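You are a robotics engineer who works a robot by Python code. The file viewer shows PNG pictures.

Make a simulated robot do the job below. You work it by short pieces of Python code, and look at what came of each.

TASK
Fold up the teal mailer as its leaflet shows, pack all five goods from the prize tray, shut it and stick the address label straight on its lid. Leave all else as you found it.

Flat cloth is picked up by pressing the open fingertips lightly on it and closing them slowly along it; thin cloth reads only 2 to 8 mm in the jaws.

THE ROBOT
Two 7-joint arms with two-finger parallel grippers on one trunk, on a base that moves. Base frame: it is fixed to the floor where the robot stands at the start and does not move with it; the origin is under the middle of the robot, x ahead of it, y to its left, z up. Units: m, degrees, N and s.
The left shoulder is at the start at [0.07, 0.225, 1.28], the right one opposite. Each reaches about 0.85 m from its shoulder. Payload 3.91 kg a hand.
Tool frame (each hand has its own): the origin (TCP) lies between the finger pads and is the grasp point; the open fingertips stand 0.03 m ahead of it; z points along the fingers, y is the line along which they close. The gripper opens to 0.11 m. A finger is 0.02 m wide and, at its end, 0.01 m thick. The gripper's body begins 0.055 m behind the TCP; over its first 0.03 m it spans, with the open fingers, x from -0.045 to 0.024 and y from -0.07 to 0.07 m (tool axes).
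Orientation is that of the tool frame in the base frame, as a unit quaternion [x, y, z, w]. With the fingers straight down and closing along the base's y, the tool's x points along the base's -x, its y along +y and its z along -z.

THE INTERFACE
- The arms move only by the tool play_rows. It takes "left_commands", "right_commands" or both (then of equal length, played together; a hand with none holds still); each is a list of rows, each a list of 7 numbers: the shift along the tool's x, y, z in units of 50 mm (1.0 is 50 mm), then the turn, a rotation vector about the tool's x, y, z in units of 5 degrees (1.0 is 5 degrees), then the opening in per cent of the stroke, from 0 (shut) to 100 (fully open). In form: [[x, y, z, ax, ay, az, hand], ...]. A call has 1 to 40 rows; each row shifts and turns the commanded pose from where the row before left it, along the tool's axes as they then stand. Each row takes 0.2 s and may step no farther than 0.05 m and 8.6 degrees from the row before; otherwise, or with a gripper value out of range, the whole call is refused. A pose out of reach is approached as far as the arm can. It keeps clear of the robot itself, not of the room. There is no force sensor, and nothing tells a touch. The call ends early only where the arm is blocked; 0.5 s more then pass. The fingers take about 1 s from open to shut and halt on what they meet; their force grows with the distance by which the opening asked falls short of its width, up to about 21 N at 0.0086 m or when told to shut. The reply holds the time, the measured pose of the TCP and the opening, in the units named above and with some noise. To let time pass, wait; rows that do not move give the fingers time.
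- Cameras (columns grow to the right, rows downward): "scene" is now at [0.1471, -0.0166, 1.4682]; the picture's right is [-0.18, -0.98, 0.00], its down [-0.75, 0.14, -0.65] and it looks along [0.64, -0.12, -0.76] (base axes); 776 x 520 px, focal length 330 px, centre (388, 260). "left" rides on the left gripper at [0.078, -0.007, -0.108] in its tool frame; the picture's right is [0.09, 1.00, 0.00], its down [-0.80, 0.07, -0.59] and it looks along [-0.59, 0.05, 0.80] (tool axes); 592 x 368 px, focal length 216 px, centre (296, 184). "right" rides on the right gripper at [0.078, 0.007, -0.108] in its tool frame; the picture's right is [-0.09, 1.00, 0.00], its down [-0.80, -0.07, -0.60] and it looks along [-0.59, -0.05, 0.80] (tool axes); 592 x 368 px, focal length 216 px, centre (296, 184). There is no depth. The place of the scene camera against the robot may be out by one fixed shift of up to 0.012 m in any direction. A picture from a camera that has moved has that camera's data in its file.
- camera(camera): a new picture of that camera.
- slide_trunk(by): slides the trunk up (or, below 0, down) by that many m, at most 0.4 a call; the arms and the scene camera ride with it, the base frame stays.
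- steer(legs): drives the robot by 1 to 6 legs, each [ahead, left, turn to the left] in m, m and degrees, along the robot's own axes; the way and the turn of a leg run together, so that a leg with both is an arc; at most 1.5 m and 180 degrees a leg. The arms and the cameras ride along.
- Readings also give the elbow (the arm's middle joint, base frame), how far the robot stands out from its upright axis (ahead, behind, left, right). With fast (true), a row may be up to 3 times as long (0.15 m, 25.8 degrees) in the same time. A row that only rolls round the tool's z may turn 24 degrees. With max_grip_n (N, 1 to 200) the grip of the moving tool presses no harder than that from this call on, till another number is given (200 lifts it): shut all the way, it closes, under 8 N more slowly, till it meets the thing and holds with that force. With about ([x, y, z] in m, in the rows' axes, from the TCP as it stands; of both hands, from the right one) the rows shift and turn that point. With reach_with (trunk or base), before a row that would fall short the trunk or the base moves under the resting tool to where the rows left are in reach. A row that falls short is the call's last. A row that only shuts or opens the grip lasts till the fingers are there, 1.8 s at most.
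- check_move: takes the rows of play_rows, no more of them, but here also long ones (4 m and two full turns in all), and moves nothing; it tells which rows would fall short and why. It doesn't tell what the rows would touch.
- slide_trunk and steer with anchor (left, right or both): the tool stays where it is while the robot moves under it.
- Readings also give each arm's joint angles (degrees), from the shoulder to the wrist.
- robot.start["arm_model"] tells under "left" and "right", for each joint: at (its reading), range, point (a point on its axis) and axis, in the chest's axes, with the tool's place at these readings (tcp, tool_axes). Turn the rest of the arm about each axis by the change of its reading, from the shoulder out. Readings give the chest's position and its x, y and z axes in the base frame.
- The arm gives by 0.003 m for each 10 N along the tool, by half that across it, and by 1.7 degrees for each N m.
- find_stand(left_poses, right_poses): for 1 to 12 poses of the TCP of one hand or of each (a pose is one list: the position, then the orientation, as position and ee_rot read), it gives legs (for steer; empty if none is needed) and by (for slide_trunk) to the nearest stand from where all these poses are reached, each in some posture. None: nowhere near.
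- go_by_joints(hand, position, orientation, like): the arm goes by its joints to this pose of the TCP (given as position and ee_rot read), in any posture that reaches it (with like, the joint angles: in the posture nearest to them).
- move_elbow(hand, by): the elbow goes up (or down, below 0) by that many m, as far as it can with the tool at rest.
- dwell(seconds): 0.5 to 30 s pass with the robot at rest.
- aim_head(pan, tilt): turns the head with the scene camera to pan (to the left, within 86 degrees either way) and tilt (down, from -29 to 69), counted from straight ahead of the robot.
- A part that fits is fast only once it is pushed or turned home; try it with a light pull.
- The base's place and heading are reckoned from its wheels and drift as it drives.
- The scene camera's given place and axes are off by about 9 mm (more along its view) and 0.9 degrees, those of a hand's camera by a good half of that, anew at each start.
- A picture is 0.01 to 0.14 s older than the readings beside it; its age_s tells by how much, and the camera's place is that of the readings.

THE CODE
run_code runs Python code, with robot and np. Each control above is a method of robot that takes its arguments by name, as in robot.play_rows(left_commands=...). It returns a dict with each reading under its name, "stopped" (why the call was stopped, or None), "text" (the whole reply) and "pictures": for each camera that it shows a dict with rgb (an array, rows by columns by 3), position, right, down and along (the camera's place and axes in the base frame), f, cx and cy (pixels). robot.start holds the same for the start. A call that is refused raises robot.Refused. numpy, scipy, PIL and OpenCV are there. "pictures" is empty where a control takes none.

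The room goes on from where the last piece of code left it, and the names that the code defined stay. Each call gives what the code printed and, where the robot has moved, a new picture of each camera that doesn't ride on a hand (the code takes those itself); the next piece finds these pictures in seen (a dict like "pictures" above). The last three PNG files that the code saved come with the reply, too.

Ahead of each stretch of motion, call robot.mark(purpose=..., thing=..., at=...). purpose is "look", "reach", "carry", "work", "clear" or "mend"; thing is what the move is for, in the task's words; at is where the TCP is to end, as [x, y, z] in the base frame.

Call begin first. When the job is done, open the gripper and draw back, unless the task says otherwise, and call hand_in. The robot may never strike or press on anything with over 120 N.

Request:
begin()

```text
The code runs in /workdir/runs/start0.
t: 0.0
left_position: [0.4006, 0.5944, 1.1359]
left_ee_rot: [0.0, 1.0, 0.0, -0.002]
left_opening: 0.1102
left_joint angles: [-13.6, 133.8, -18.3, 84.6, -57.3, 45.4, 96.7]
left_elbow: [0.1373, 0.4467, 1.4736]
right_position: [0.4617, -0.5272, 1.0567]
right_ee_rot: [0.0, 1.0, 0.001, 0.0]
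right_opening: 0.1102
right_joint angles: [-35.8, 120.7, 15.5, 82.2, -68.9, 27.4, 101.2]
right_elbow: [0.1763, -0.4779, 1.3957]
trunk travel left (down, up): [-0.775, 0.165]
robot x, y, heading: [0.0004, -0.0014, -0.0]
stands out: [0.508, 0.265, 0.664, 0.596]
chest position: [0.0048, 0.0007, 1.2803]
chest axes: [[1.0, 0.0, -0.0034], [0.0, 1.0, -0.0001], [0.0034, 0.0001, 1.0]]
head pan, tilt: [-10.3, 49.5]
at 0 s; pictures: scene
```

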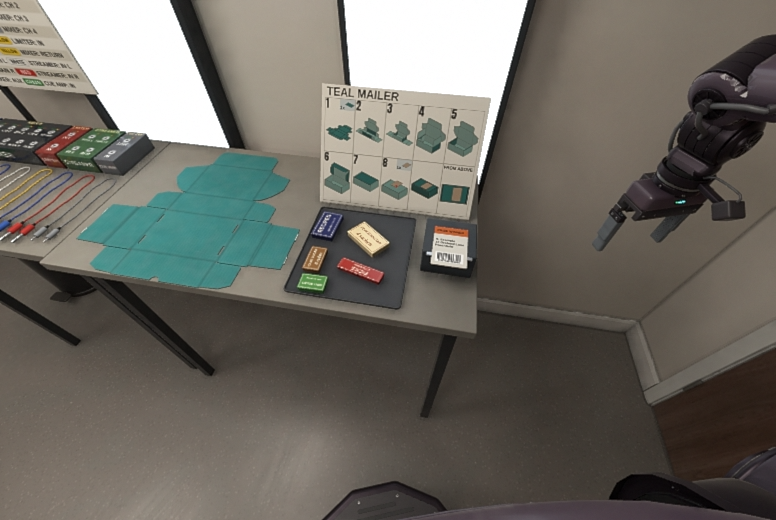

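```python
from PIL import Image
import json
print(robot.start.keys())
for k,v in robot.start.items():
    if k not in('pictures','text'): print(k, v)
p=robot.start['pictures']['scene']
print({k:v for k,v in p.items() if k!='rgb'})
def save(rgb,name,box=None,s=1):
    im=Image.fromarray(np.asarray(rgb).astype(np.uint8))
    if box: im=im.crop(box)
    if s!=1: im=im.resize((int(im.width*s),int(im.height*s)),Image.LANCZOS)
    im.save(name)
save(p['rgb'],'a.png',(310,75,500,225),6)
save(p['rgb'],'b.png',(60,140,320,300),5)
l=robot.camera(camera='left')['pictures']['left']
r=robot.camera(camera='right')['pictures']['right']
save(np.vstack([l['rgb'],r['rgb']]),'c.png',s=1.5)
```

```text
dict_keys(['stopped', 'text', 't', 'left_position', 'left_ee_rot', 'left_opening', 'left_joint angles', 'left_elbow', 'right_position', 'right_ee_rot', 'right_opening', 'right_joint angles', 'right_elbow', 'trunk travel left (down, up)', 'robot x, y, heading', 'stands out', 'chest position', 'chest axes', 'head pan, tilt', 'pictures', 'arm_model'])
stopped None
t 0.0
left_position [0.4006, 0.5944, 1.1359]
left_ee_rot [0.0, 1.0, 0.0, -0.002]
left_opening 0.1102
left_joint angles [-13.6, 133.8, -18.3, 84.6, -57.3, 45.4, 96.7]
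left_elbow [0.1373, 0.4467, 1.4736]
right_position [0.4617, -0.5272, 1.0567]
right_ee_rot [0.0, 1.0, 0.001, 0.0]
right_opening 0.1102
right_joint angles [-35.8, 120.7, 15.5, 82.2, -68.9, 27.4, 101.2]
right_elbow [0.1763, -0.4779, 1.3957]
trunk travel left (down, up) [-0.775, 0.165]
robot x, y, heading [0.0004, -0.0014, -0.0]
stands out [0.508, 0.265, 0.664, 0.596]
chest position [0.0048, 0.0007, 1.2803]
chest axes [[1.0, 0.0, -0.0034], [0.0, 1.0, -0.0001], [0.0034, 0.0001, 1.0]]
head pan, tilt [-10.3, 49.5]
arm_model {'left': {'at': [-13.57, 133.85, -18.33, 84.61, -57.25, 45.42, 96.68], 'range': [[-66.0, 170.0], [-23.0, 147.0], [-147.0, 147.0], [2.0, 144.0], [-84.0, 84.0], [-115.0, 115.0], [-172.0, 172.0]], 'point': [[0.0657, 0.1549, 0.0004], [0.0657, 0.2249, 0.0004], [0.0801, 0.2898, 0.0611], [0.1312, 0.4456, 0.1938], [0.3842, 0.5407, 0.1012], [0.3906, 0.5937, 0.0485], [0.3909, 0.5937, -0.0065]], 'axis': [[0.0, -1.0, -0.0001], [0.9729, 0.0, -0.2314], [-0.1603, -0.7212, -0.674], [-0.4644, 0.6576, -0.5932], [-0.0778, -0.6975, -0.7123], [-0.9932, 0.1163, -0.0054], [-0.0054, 0.0005, 1.0]], 'slides': [False, False, False, False, False, False, False], 'tcp': [0.3917, 0.5936, -0.1415], 'tool_axes': [[-1.0, -0.0001, -0.0054], [-0.0001, 1.0, -0.0005], [0.0054, -0.0005, -1.0]]}, 'right': {'at': [-35.8, 120.67, 15.54, 82.2, -68.91, 27.43, 101.19], 'range': [[-66.0, 170.0], [-23.0, 147.0], [-147.0, 147.0], [2.0, 144.0], [-84.0, 84.0], [-115.0, 115.0], [-172.0, 172.0]], 'point': [[0.0657, -0.1551, 0.0004], [0.0657, -0.2251, 0.0004], [0.0924, -0.3025, 0.0377], [0.1731, -0.4804, 0.1173], [0.4471, -0.4925, 0.0371], [0.4542, -0.5263, -0.0294], [0.4545, -0.5263, -0.0844]], 'axis': [[0.0, -1.0, -0.0001], [-0.813, 0.0, 0.5822], [0.297, -0.8601, 0.4147], [0.2646, 0.4914, 0.8298], [0.1698, -0.8707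, 0.4615], [0.9809, 0.1943, 0.0057], [0.0058, 0.0002, -1.0]], 'slides': [False, False, False, False, False, False, False], 'tcp': [0.4553, -0.5263, -0.2194], 'tool_axes': [[-1.0, -0.0002, -0.0058], [-0.0002, 1.0, 0.0002], [0.0058, 0.0002, -1.0]]}}
{'position': array([ 0.1471, -0.0166,  1.4682]), 'right': array([-1.78e-01, -9.84e-01,  7.00e-04]), 'down': array([-0.7506,  0.1353, -0.6468]), 'along': array([ 0.6364, -0.1156, -0.7627]), 'f': 329.7, 'cx': 388.0, 'cy': 260.0, 'age_s': 0.052}
at 0 s; pictures: a.png, b.png, c.png
```

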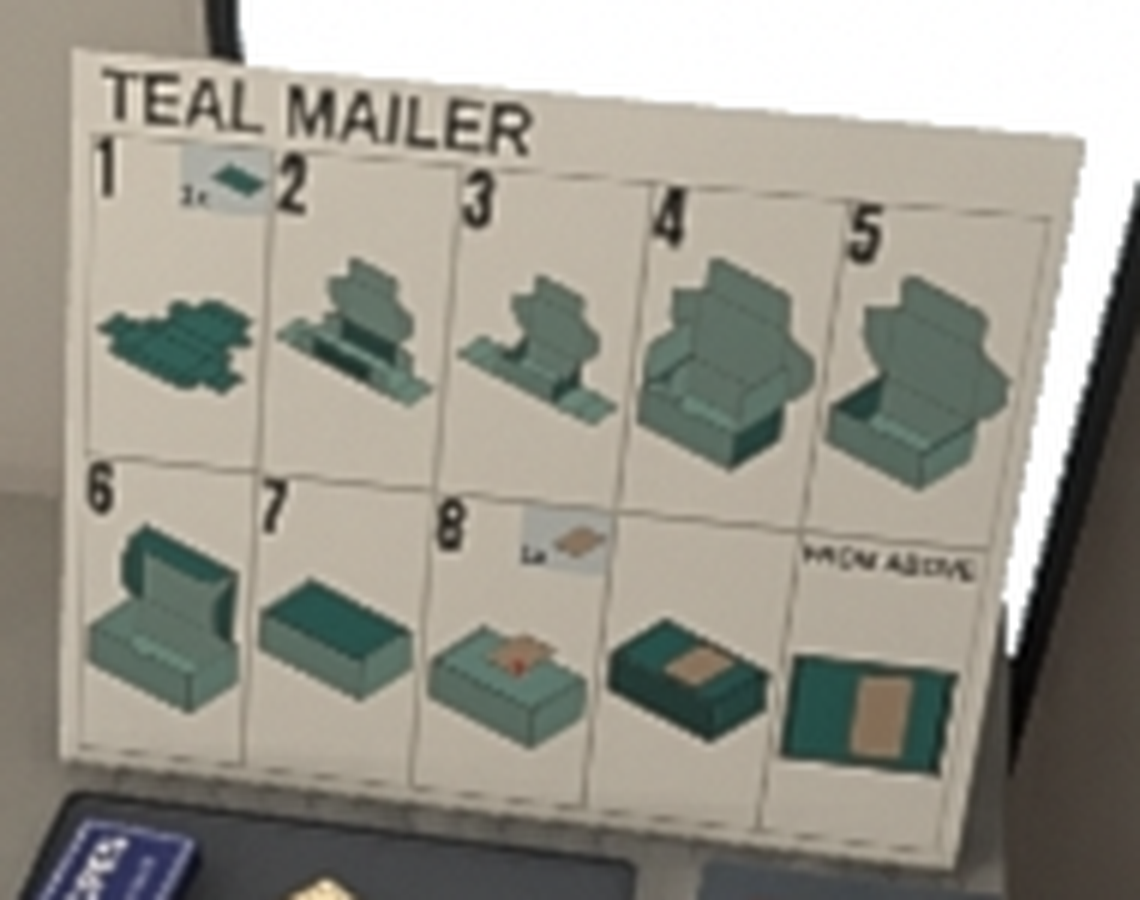

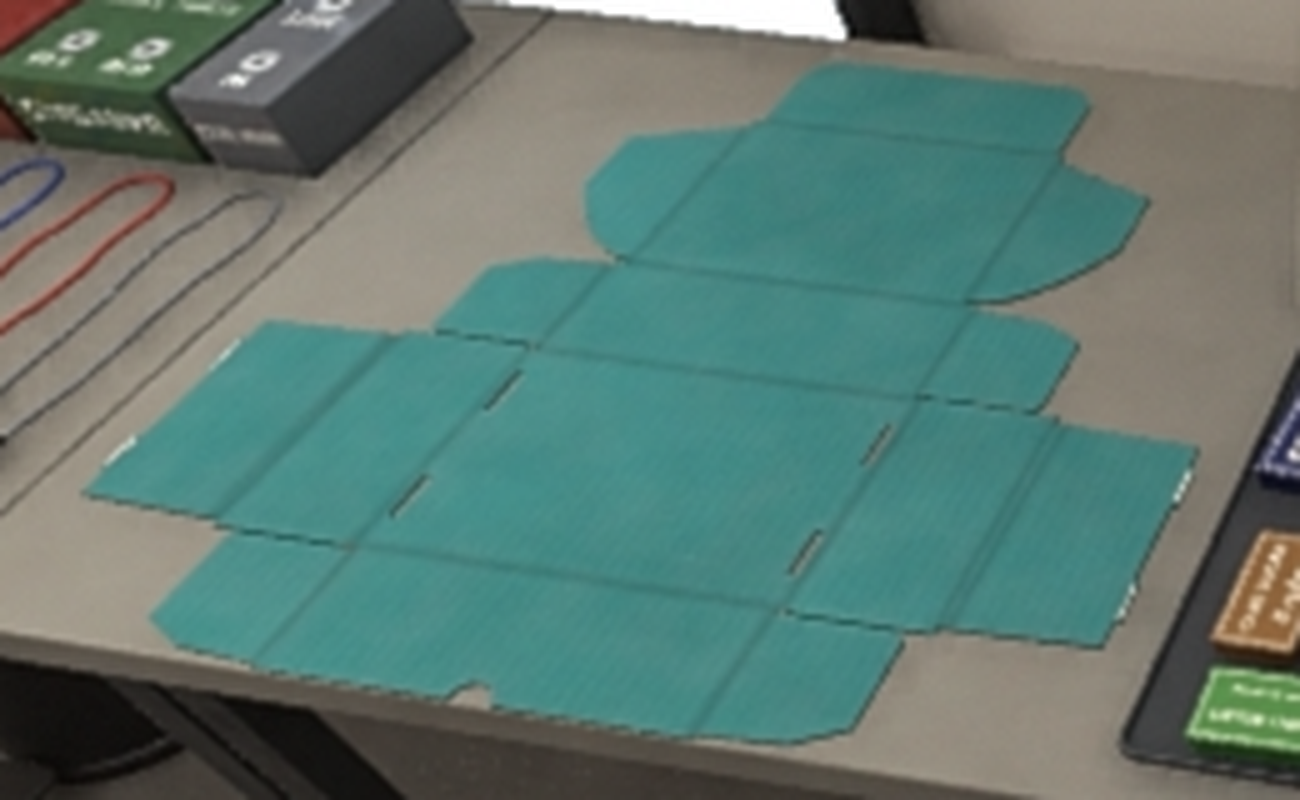

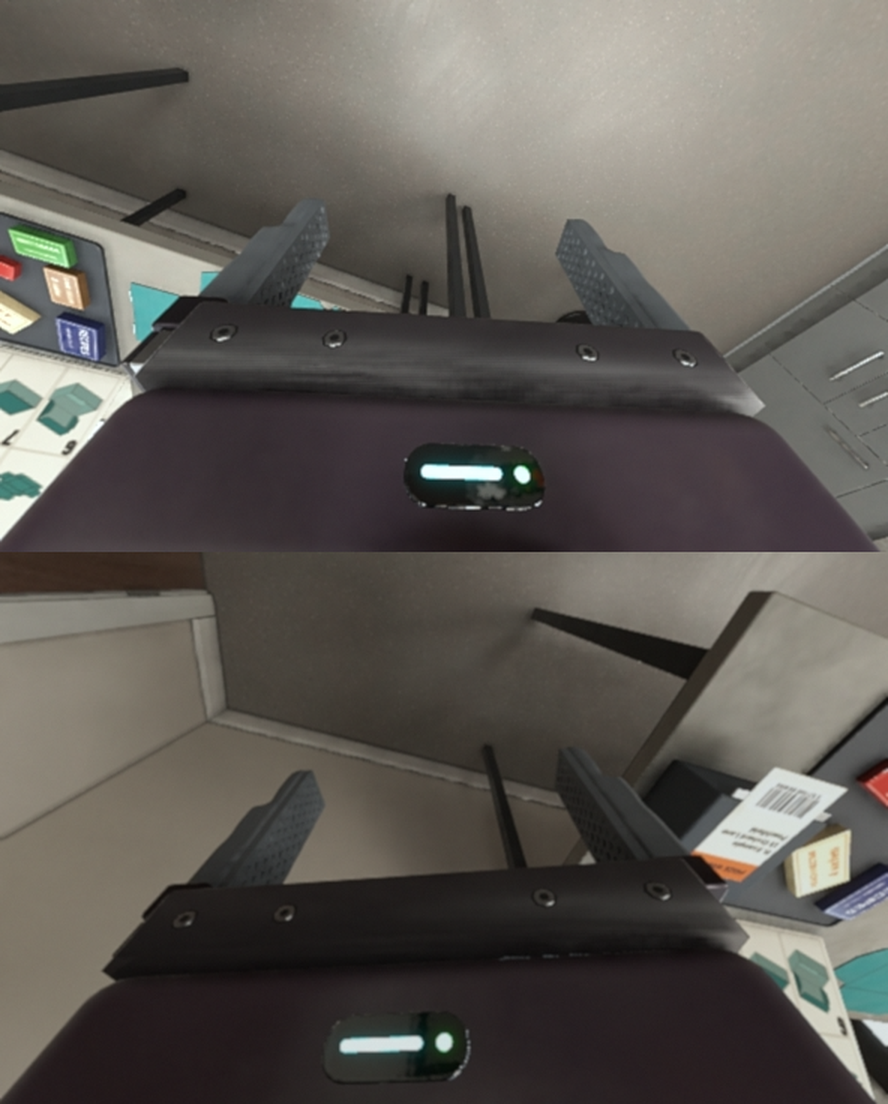

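```python
S0=p; L0=l; R0=r
def ray(c,u,v):
    d=np.array(c['along'])+np.array(c['right'])*(u-c['cx'])/c['f']+np.array(c['down'])*(v-c['cy'])/c['f']
    return np.array(c['position']),d/np.linalg.norm(d)
def onz(c,u,v,z):
    o,d=ray(c,u,v); return o+d*(z-o[2])/d[2]
def proj(c,P):
    q=np.asarray(P,float)-c['position']; z=q@c['along']
    return np.stack([c['cx']+c['f']*(q@c['right'])/z,c['cy']+c['f']*(q@c['down'])/z],-1)
def tri(*obs):
    A=np.zeros((3,3));b=np.zeros(3)
    rs=[ray(*o) for o in obs]
    for o,d in rs:
        M=np.eye(3)-np.outer(d,d);A+=M;b+=M@o
    P=np.linalg.solve(A,b)
    return P,[float(np.linalg.norm(np.cross(P-o,d))) for o,d in rs]
from PIL import ImageDraw
def zoom(c,name,box,s=6,grid=10,pts=None):
    im=Image.fromarray(np.asarray(c['rgb']).astype(np.uint8)).crop(box)
    im=im.resize((int(im.width*s),int(im.height*s)),Image.BICUBIC)
    d=ImageDraw.Draw(im)
    if grid:
        for u in range((box[0]//grid+1)*grid,box[2],grid):
            x=(u-box[0])*s; d.line([(x,0),(x,8)],fill=(255,255,0)); d.text((x+2,8),str(u),fill=(255,255,0))
        for v in range((box[1]//grid+1)*grid,box[3],grid):
            y=(v-box[1])*s; d.line([(0,y),(8,y)],fill=(255,255,0)); d.text((10,y-5),str(v),fill=(255,255,0))
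    if pts is not None:
        for (u,v) in pts:
            x=(u-box[0])*s;y=(v-box[1])*s; d.ellipse([x-3,y-3,x+3,y+3],outline=(255,0,0))
    im.save(name)
zoom(S0,'a.png',(275,195,495,345),6)
zoom(R0,'b.png',(400,10,592,330),4,20)
zoom(L0,'c.png',(0,100,200,368),4,20)
```

```text
at 0 s; pictures: a.png, b.png, c.png
```

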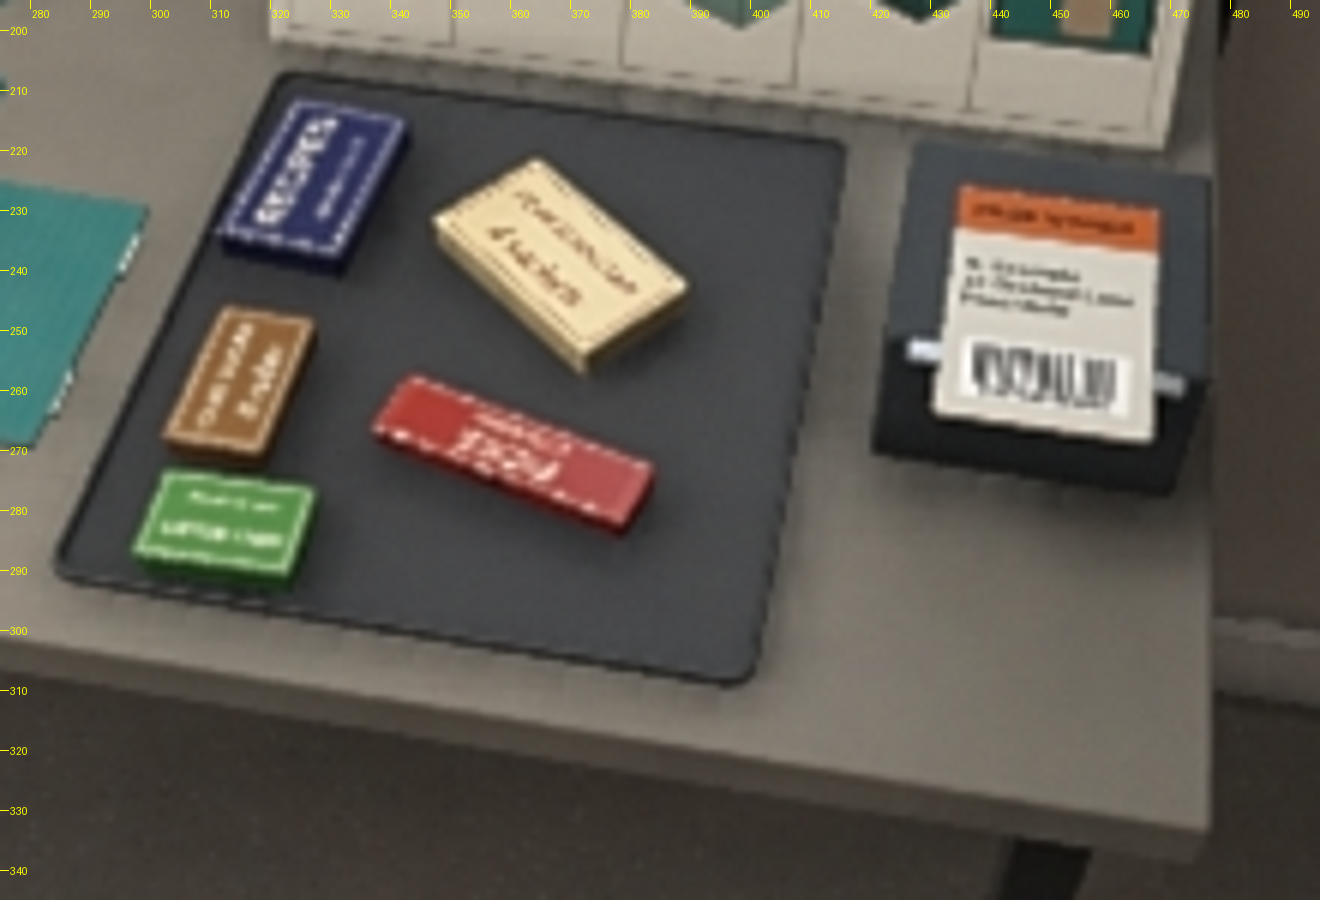

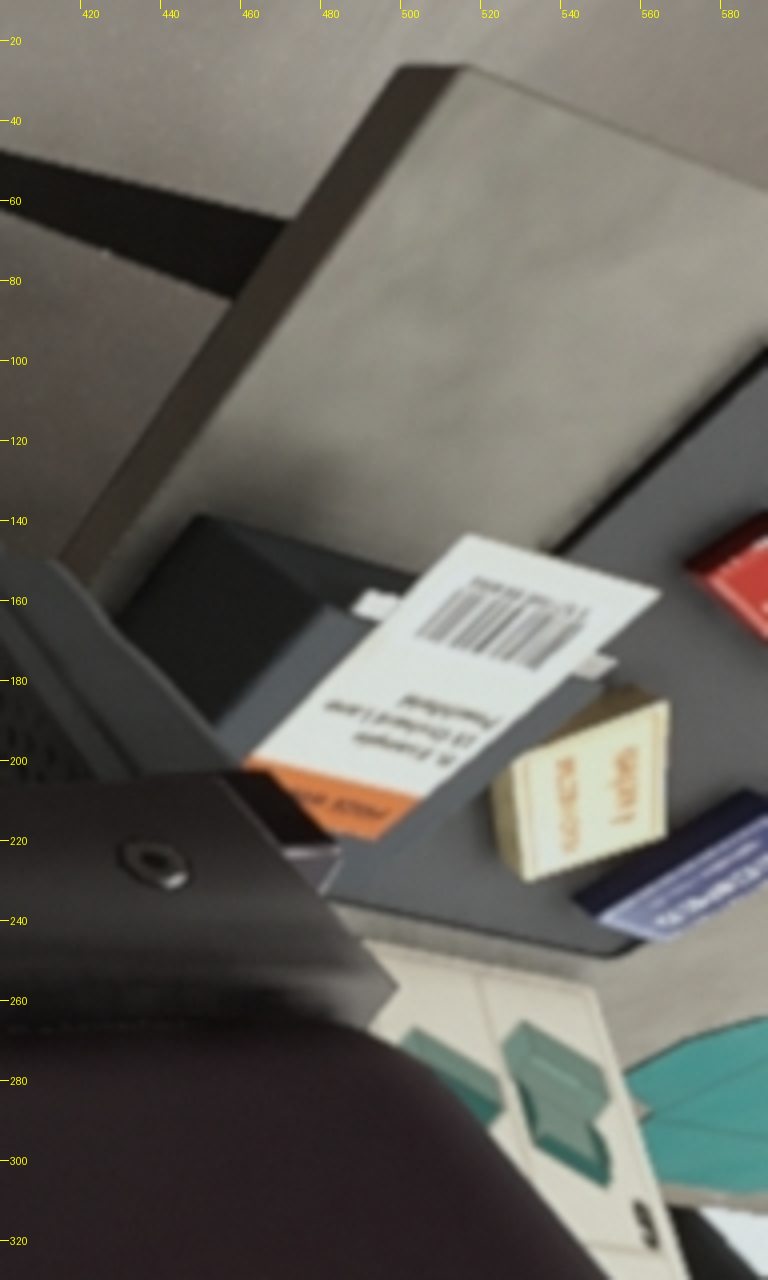

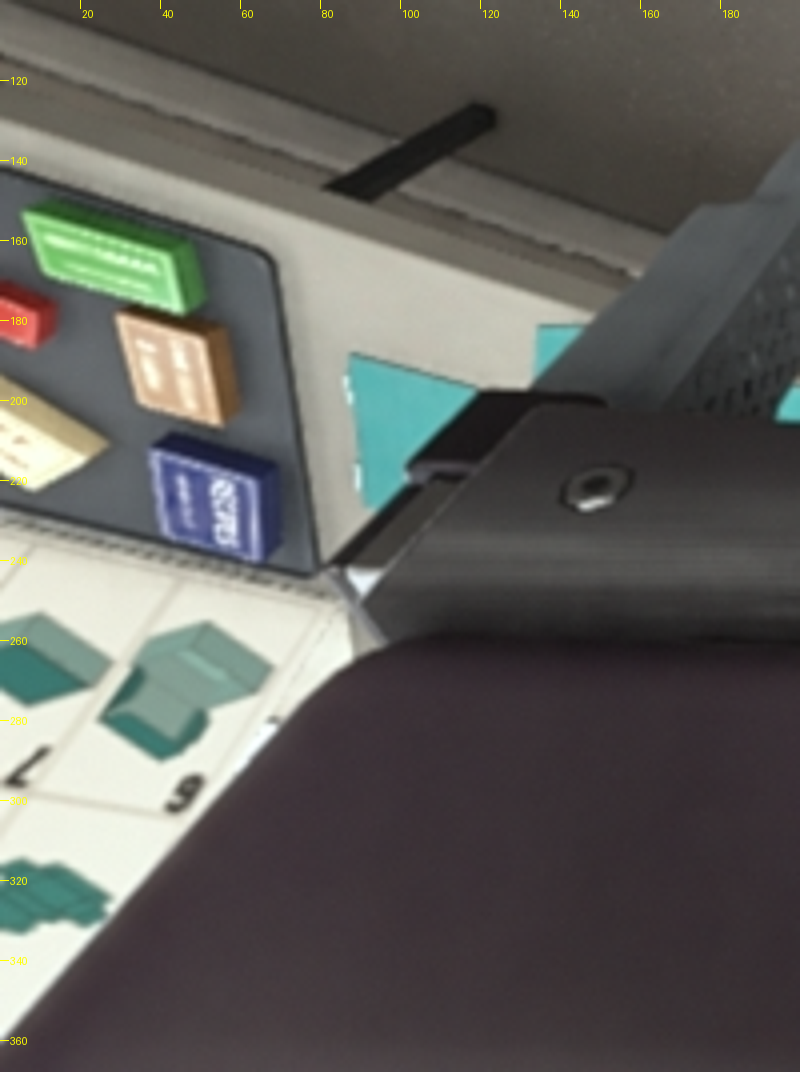

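```python
print('table corner',tri((S0,476.5,333),(R0,517,26)))
print('label FR',tri((S0,467,268.5),(R0,517.5,143.5)))
print('label FL',tri((S0,430.5,263.8),(R0,565,158.5)))
print('label BR',tri((S0,468,230),(R0,448,212)))
print('label BL',tri((S0,434.7,225.8),(R0,493.5,220)))
print('disp base FR',tri((S0,470,277.5),(R0,450.5,138.5)))
print('blank side front',tri((S0,280.5,269.7),(L0,87.5,188)))
print('leaflet BL',tri((S0,320,201.5),(R0,549,256.5),(L0,85,250.5)))
print('tray BL',tri((S0,321.5,207.3),(R0,553,248.5),(L0,78.5,243.3)))
print('tray FL',tri((S0,284.3,290.5),(L0,67,163.5)))
zoom(S0,'a.png',(70,145,310,295),6)
```

```text
table corner (array([ 0.41979326, -0.25562707,  0.85494683]), [0.012703363414109613, 0.012703363414109582])
label FR (array([ 0.53360317, -0.2561838 ,  0.92803783]), [0.009441343805774036, 0.009441343805774145])
label FL (array([ 0.56036502, -0.18432365,  0.92795138]), [0.008693481587670642, 0.008693481587670573])
label BR (array([ 0.65106422, -0.29856499,  0.92105831]), [0.0075806513506403595, 0.00758065135064033])
label BL (array([ 0.67191598, -0.22326734,  0.92628283]), [0.008592597269741375, 0.00859259726974138])
disp base FR (array([ 0.55901158, -0.28711212,  0.85512371]), [0.010779415691953904, 0.010779415691953903])
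blank side front (array([0.66208727, 0.14496899, 0.8605089 ]), [0.0057072332916373305, 0.005707233291637195])
leaflet BL (array([0.88406772, 0.0412118 , 0.86386807]), [0.009349255178393403, 0.009368271285384746, 0.0011394602991160658])
tray BL (array([0.85658701, 0.03685334, 0.86256897]), [0.011761699774334918, 0.010394772758635954, 0.0024427620824979106])
tray FL (array([0.59846089, 0.13477021, 0.86188017]), [0.006153331134729726, 0.006153331134729734])
at 0 s; pictures: a.png
```

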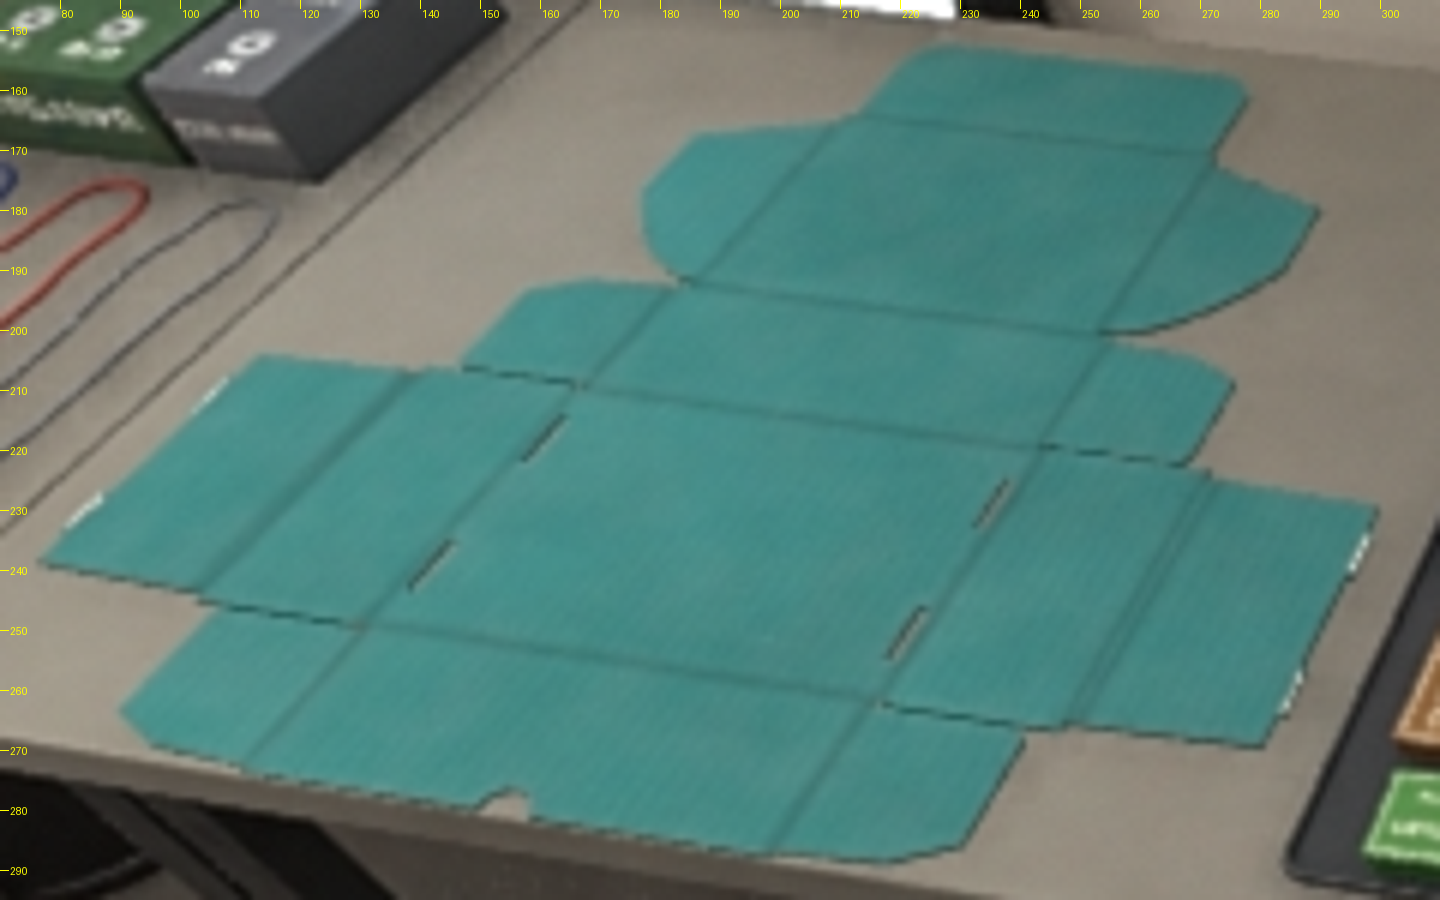

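```python
import cv2
def ortho(c,z,x0,x1,y0,y1,res=0.001,org=(0,0),ang=0,name=None,grid=0.05):
    # picture: up = +x', left = +y'
    xs=np.arange(x1,x0,-res); ys=np.arange(y1,y0,-res)
    X,Y=np.meshgrid(xs,ys,indexing='ij')
    ca,sa=np.cos(np.radians(ang)),np.sin(np.radians(ang))
    P=np.stack([org[0]+ca*X-sa*Y,org[1]+sa*X+ca*Y,np.full_like(X,z)],-1)
    uv=proj(c,P).astype(np.float32)-0.5
    im=cv2.remap(np.asarray(c['rgb']).astype(np.uint8),uv[...,0],uv[...,1],cv2.INTER_CUBIC)
    I=Image.fromarray(im); d=ImageDraw.Draw(I)
    if grid:
        for x in np.arange(np.ceil(x0/grid)*grid,x1,grid):
            v=(x1-x)/res; d.line([(0,v),(10,v)],fill=(255,255,0)); d.text((12,v-5),'%.2f'%x,fill=(255,255,0))
            for y in np.arange(np.ceil(y0/grid)*grid,y1,grid):
                u=(y1-y)/res; d.point([(u,v),(u+1,v),(u-1,v),(u,v+1),(u,v-1)],fill=(255,0,0))
        for y in np.arange(np.ceil(y0/grid)*grid,y1,grid):
            u=(y1-y)/res; d.line([(u,0),(u,10)],fill=(255,255,0)); d.text((u-10,12),'%.2f'%y,fill=(255,255,0))
    if name: I.save(name)
    return I
ortho(S0,0.86,0.35,1.35,-0.4,0.9,name='a.png')
def z6(x,y): return (70+x/6,145+y/6)
for n,(x,y) in dict(baseFL=(365,627),baseFR=(880,700),baseBL=(582,385),baseBR=(1042,447),frontL=(245,768),frontR=(770,853),backL=(685,283),backR=(1112,335),lidL=(845,118),lidR=(1215,153),tuckL=(930,45),tuckR=(1240,78),sideLF=(40,563),sideLB=(260,354),sideRF=(1263,747),sideRB=(1380,508)).items():
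    print(n,onz(S0,*z6(x,y),0.86).round(4))
```

```text
baseFL [0.8016 0.5138 0.86  ]
baseFR [0.7226 0.298  0.86  ]
baseBL [0.946 0.463 0.86 ]
baseBR [0.8647 0.249  0.86  ]
frontL [0.7304 0.5362 0.86  ]
frontR [0.6514 0.3273 0.86  ]
backL [1.0167 0.4322 0.86  ]
backR [0.9394 0.2241 0.86  ]
lidL [1.1492 0.3783 0.86  ]
lidR [1.0816 0.1826 0.86  ]
tuckL [1.2146 0.3433 0.86  ]
tuckR [1.1507 0.1723 0.86  ]
sideLF [0.8655 0.6616 0.86  ]
sideLB [0.9961 0.6174 0.86  ]
sideRF [0.6707 0.1461 0.86  ]
sideRB [0.7982 0.0998 0.86  ]
at 0 s; pictures: a.png
```

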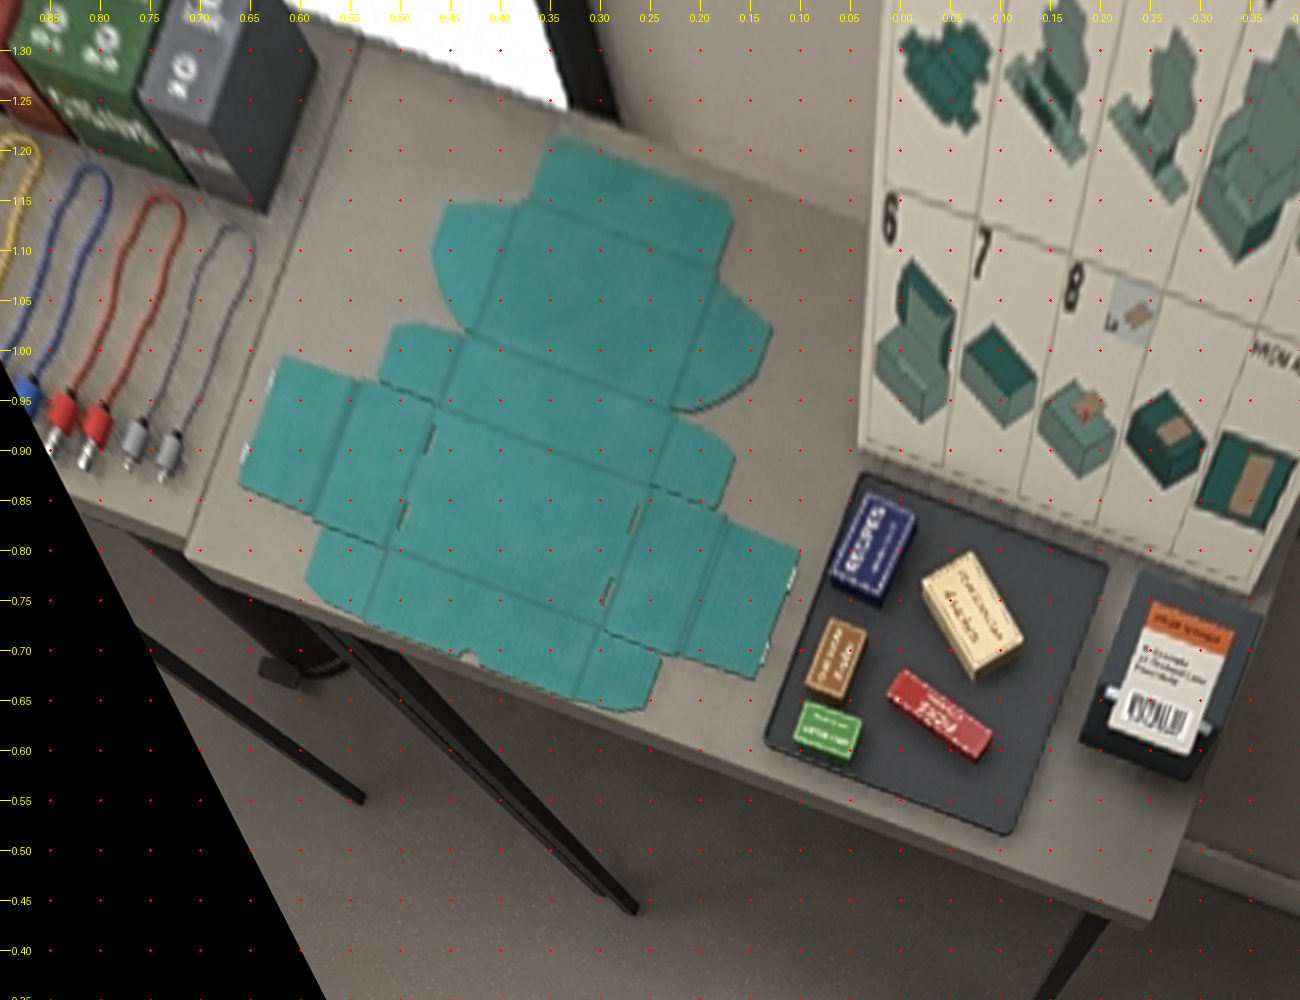

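```python
from scipy.spatial.transform import Rotation as Rot, Slerp
from scipy.optimize import least_squares
AM=robot.start['arm_model']
def fk(h,q,full=False):
    m=AM[h]; R=np.eye(3); t=np.zeros(3); pts=[]
    for i in range(7):
        a=np.array(m['axis'][i]); a/=np.linalg.norm(a); p=np.array(m['point'][i])
        pts.append(R@p+t)
        Ri=Rot.from_rotvec(a*np.radians(q[i]-m['at'][i])).as_matrix()
        t=t+R@(p-Ri@p); R=R@Ri
    T=R@np.array(m['tcp'])+t; A=R@np.array(m['tool_axes']).T
    return (T,A,np.array(pts)) if full else (T,A)
print(fk('left',AM['left']['at']))
print('leg feet',onz(S0,210,374,0),onz(S0,425,416,0),onz(S0,76,343,0))
print('cabinet',onz(L0,485,235,0),onz(L0,591,165,0))
print('base front',onz(S0,388,482,0.25),onz(S0,322,518,0.25),onz(S0,445,510,0.25))
ortho(L0,0,-0.4,1.6,-0.4,2.2,res=0.003,name='a.png',grid=0.2)
zoom(S0,'b.png',(570,20,776,270),5)
```

```text
(array([ 0.3917,  0.5936, -0.1415]), array([[-1.0e+00, -1.0e-04,  5.4e-03],
       [-1.0e-04,  1.0e+00, -5.0e-04],
       [-5.4e-03, -5.0e-04, -1.0e+00]]))
leg feet [0.85085271 0.67147522 0.        ] [ 0.50605432 -0.23918002  0.        ] [1.12340281 1.33024368 0.        ]
cabinet [1.63334309 2.34793284 0.        ] [0.89871042 2.63025443 0.        ]
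base front [ 0.28027615 -0.04150575  0.25      ] [0.22837766 0.163162   0.25      ] [ 0.18255912 -0.1946355   0.25      ]
at 0 s; pictures: a.png, b.png
```

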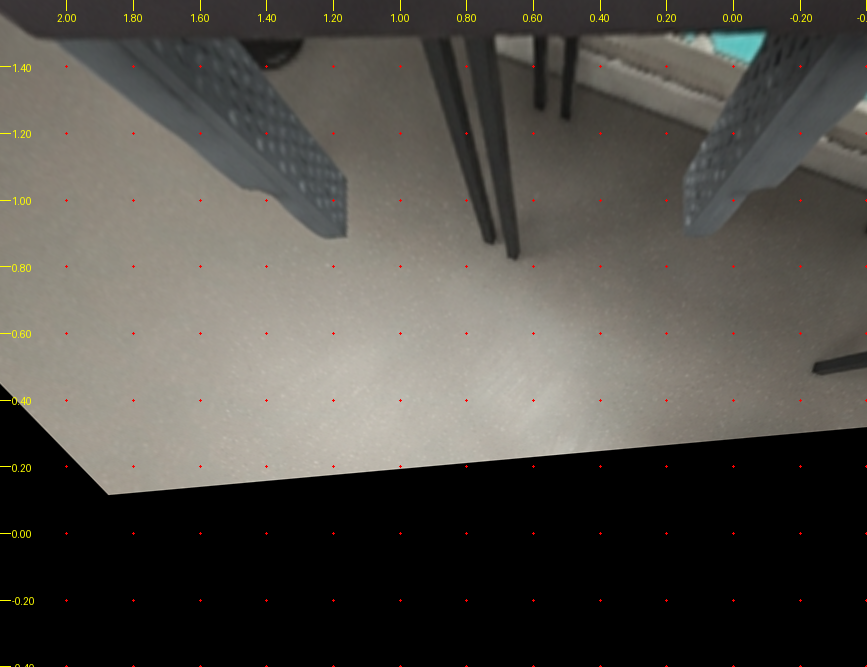

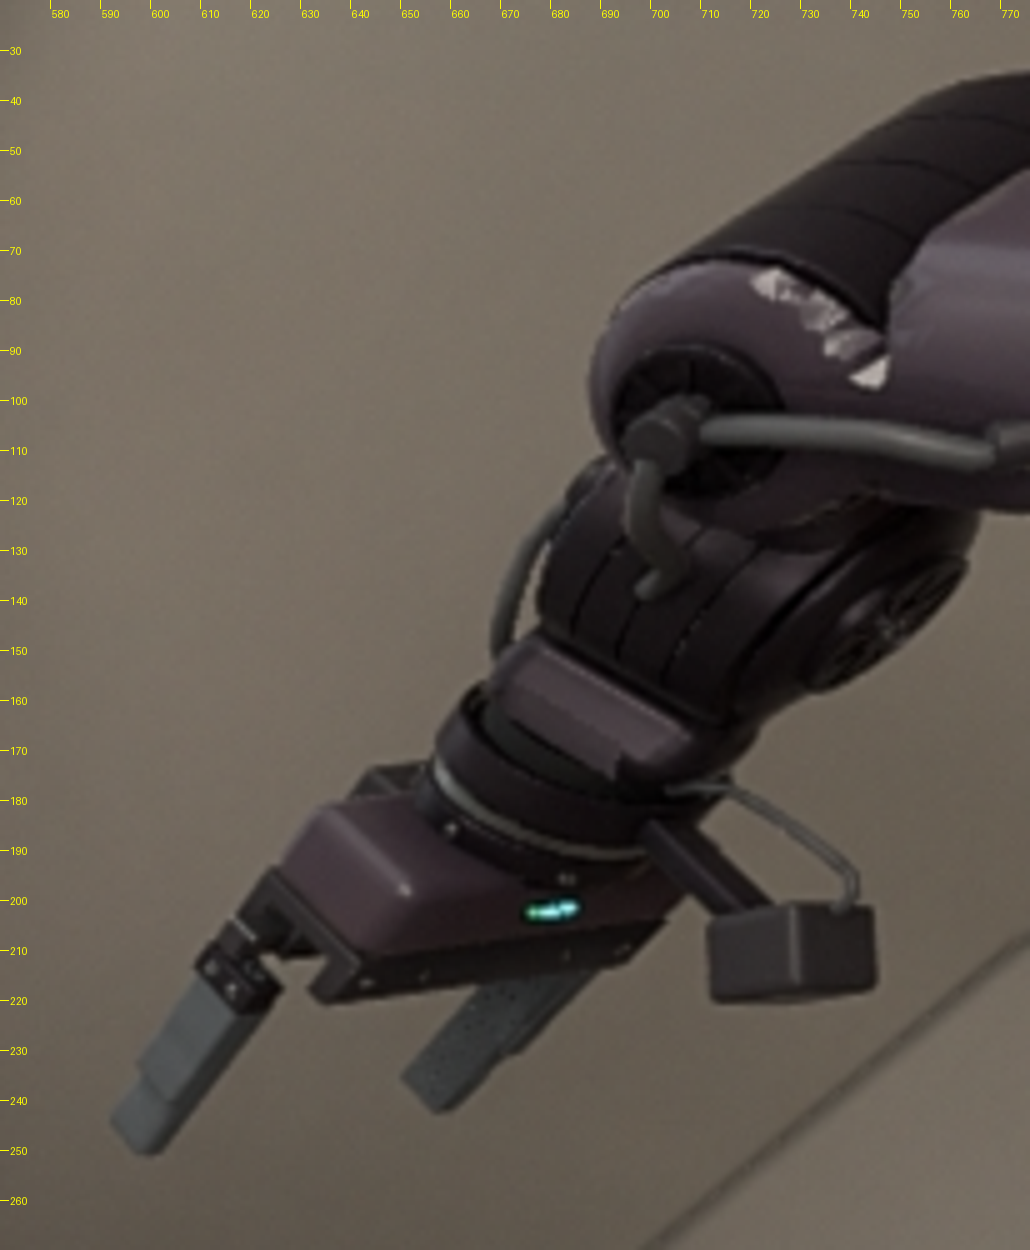

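```python
def Rz(a): return Rot.from_euler('z',a,degrees=True).as_matrix()
def Ry(a): return Rot.from_euler('y',a,degrees=True).as_matrix()
def Rx(a): return Rot.from_euler('x',a,degrees=True).as_matrix()
RD=np.diag([-1.,1.,-1.])
def ik(h,T,A,q0=None,tries=8,seed=0):
    rg=np.array(AM[h]['range']); rs=np.random.RandomState(seed); best=None
    for k in range(tries):
        q=np.array(q0 if q0 is not None else AM[h]['at'],float) if k==0 else rs.uniform(rg[:,0],rg[:,1])
        q=np.clip(q,rg[:,0]+3.01,rg[:,1]-3.01)
        def f(q):
            t,a=fk(h,q); return np.r_[(t-T)*10,Rot.from_matrix(A.T@a).as_rotvec()]
        s=least_squares(f,q,bounds=(rg[:,0]+3,rg[:,1]-3),max_nfev=60,x_scale=50)
        if best is None or s.cost<best.cost: best=s
        if s.cost<1e-7: break
    return best.x.round(0),round(float(np.sqrt(2*best.cost)),3)
for xc in (0.42,0.48):
  print('xc',xc)
  for name,h,tip,A in [
    ('L hold','left',(0,0.05,0),RD),
    ('R front under','right',(-0.135,-0.03,-0.02),Ry(-45)@RD),
    ('R front under yaw','right',(-0.135,-0.03,-0.02),Rz(45)@Ry(-45)@RD),
    ('R back','right',(0.16,-0.05,0),RD),
    ('R far','right',(0.30,-0.1,0),RD),
    ('R far tiltback','right',(0.16,-0.05,0.01),Ry(20)@RD),
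    ('R side scoop','right',(0.11,-0.12,0.0),Rz(90)@Ry(-60)@RD),
    ('L side scoop','left',(0.11,0.12,0.0),Rz(-90)@Ry(-60)@RD),
    ('R tray','right',(0.15,-0.52,0.0),RD),
    ('R label','right',(0.1,-0.72,0.07),Ry(-80)@Rz(90)@RD),
    ]:
    T=np.array([xc,0,0.86-1.28])+tip-A[:,2]*0.03
    print(name,ik(h,T,A))
```

```text
xc 0.42
L hold (array([   5.,   -2.,  -26.,  103.,   -1., -109.,   27.]), 0.0)
R front under (array([  67.,   11., -144.,  123.,   32., -100.,  112.]), 0.0)
R front under yaw (array([-36.,  37., -32., 131.,  -3., -36.,   7.]), 0.0)
R back (array([ 75.,   3., -88.,  41., -80., -10., 127.]), 0.0)
R far (array([ 68., -10.,  -4.,   7.,   0., -67.,  11.]), 0.17)
R far tiltback (array([  54.,  -15.,   -5.,   30.,    4., -105.,   12.]), 0.0)
R side scoop (array([ 57.,  43., -82.,  64., -46.,  43.,  22.]), 0.0)
L side scoop (array([ 43.,  31., -41.,  50., -79.,  19.,  -4.]), 0.0)
R tray (array([  79.,   31., -124.,   14.,  -68.,   35.,   83.]), 0.0)
R label (array([  0.,  63., -15.,  41.,   8.,  44., -20.]), 0.0)
xc 0.48
L hold (array([ 75.,  18., -93.,  79., -80., -12., 150.]), 0.0)
R front under (array([-28.,   5., -53., 117.,  61., -32., -19.]), 0.0)
R front under yaw (array([-26.,  32., -28., 125., -17., -39.,  16.]), 0.0)
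R back (array([ 52., -10., -10.,  35., -31., -87.,  45.]), 0.0)
R far (array([ 68.,  -9.,  -4.,   7.,   0., -53.,  10.]), 0.47)
R far tiltback (array([ 68., -14.,  -0.,   7.,   0., -86.,  14.]), 0.195)
R side scoop (array([ 64.,  21., -85.,  25., -64.,  54.,   2.]), 0.0)
L side scoop (array([ 65.,  19., -86.,  20., -68.,  56.,  -1.]), 0.0)
R tray (array([ 66.,  26.,  11.,   7.,   0., -74., -28.]), 0.031)
R label (array([ 29.,  56., -31.,  20.,  -4.,  49., -32.]), 0.0)
at 0 s; pictures: none, as the robot has not moved
```

```python
th=-20.3; g=np.array([0.337,0.565])
al=(Rz(-th/2)[:2,:2]@g)/np.sinc(np.radians(th/2)/np.pi)
print(al)
robot.mark(purpose='reach',thing='teal mailer',at=[0.92,0.98,1.136])
st=robot.steer(legs=[[float(al[0]),float(al[1]),th]])
print(st['text'])
```

```text
[0.23337704 0.6187771 ]
t: 4.3
left_position: [0.9124, 0.9731, 1.1349]
left_ee_rot: [0.174, 0.985, 0.0, 0.0]
left_opening: 0.1102
left_joint angles: [-13.7, 133.9, -18.3, 84.6, -57.3, 45.5, 96.7]
left_elbow: [0.6183, 0.9237, 1.4714]
right_position: [0.588, -0.1008, 1.058]
right_ee_rot: [0.174, 0.985, 0.0, -0.001]
right_opening: 0.1102
right_joint angles: [-35.9, 120.8, 15.6, 82.2, -69.0, 27.5, 101.2]
right_elbow: [0.3386, 0.0389, 1.3966]
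trunk travel left (down, up): [-0.775, 0.165]
robot x, y, heading: [0.3353, 0.5479, -20.2]
stands out: [0.508, 0.265, 0.664, 0.596]
chest position: [0.3384, 0.5507, 1.2805]
chest axes: [[0.9395, -0.3425, -0.0035], [0.3425, 0.9395, -0.0003], [0.0034, -0.0009, 1.0]]
head pan, tilt: [-10.2, 49.5]
at 4 s; pictures: scene
```

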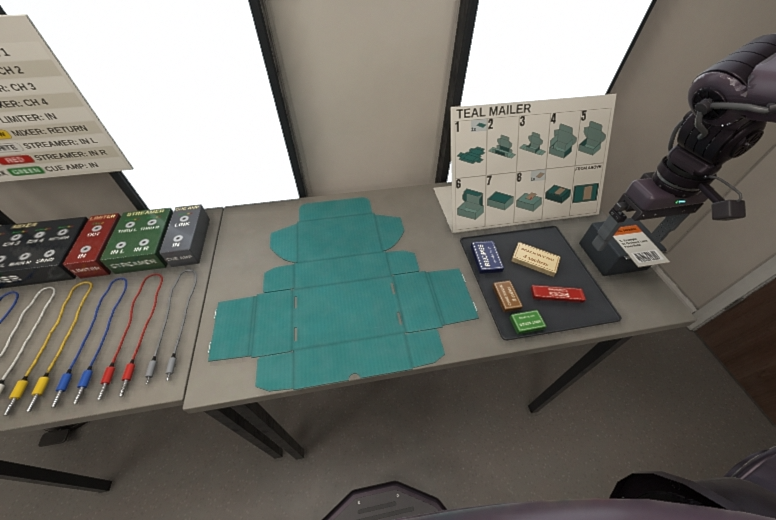

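```python
def shot(cam,n=4):
    cs=[robot.camera(camera=cam)['pictures'][cam] for i in range(n)]
    c=dict(cs[-1]); c['rgb']=np.mean([x['rgb'].astype(float) for x in cs],0)
    for k in('position','right','down','along'): c[k]=np.mean([x[k] for x in cs],0)
    return c
S1=shot('scene',6); L1=shot('left'); R1=shot('right')
print({k:v for k,v in S1.items() if k!='rgb'})
zoom(S1,'a.png',(195,185,495,405),5)
save(np.vstack([L1['rgb'][::-1,::-1],R1['rgb'][::-1,::-1]]),'b.png',s=2)
zoom(S1,'c.png',(440,85,690,345),5)
```

```text
{'position': array([0.4664, 0.4865, 1.4682]), 'right': array([-0.5042, -0.8636,  0.0009]), 'down': array([-0.6589,  0.3841, -0.6467]), 'along': array([ 0.5581, -0.3267, -0.7627]), 'f': 329.7, 'cx': 388.0, 'cy': 260.0, 'age_s': 0.049}
at 4 s; pictures: a.png, b.png, c.png
```

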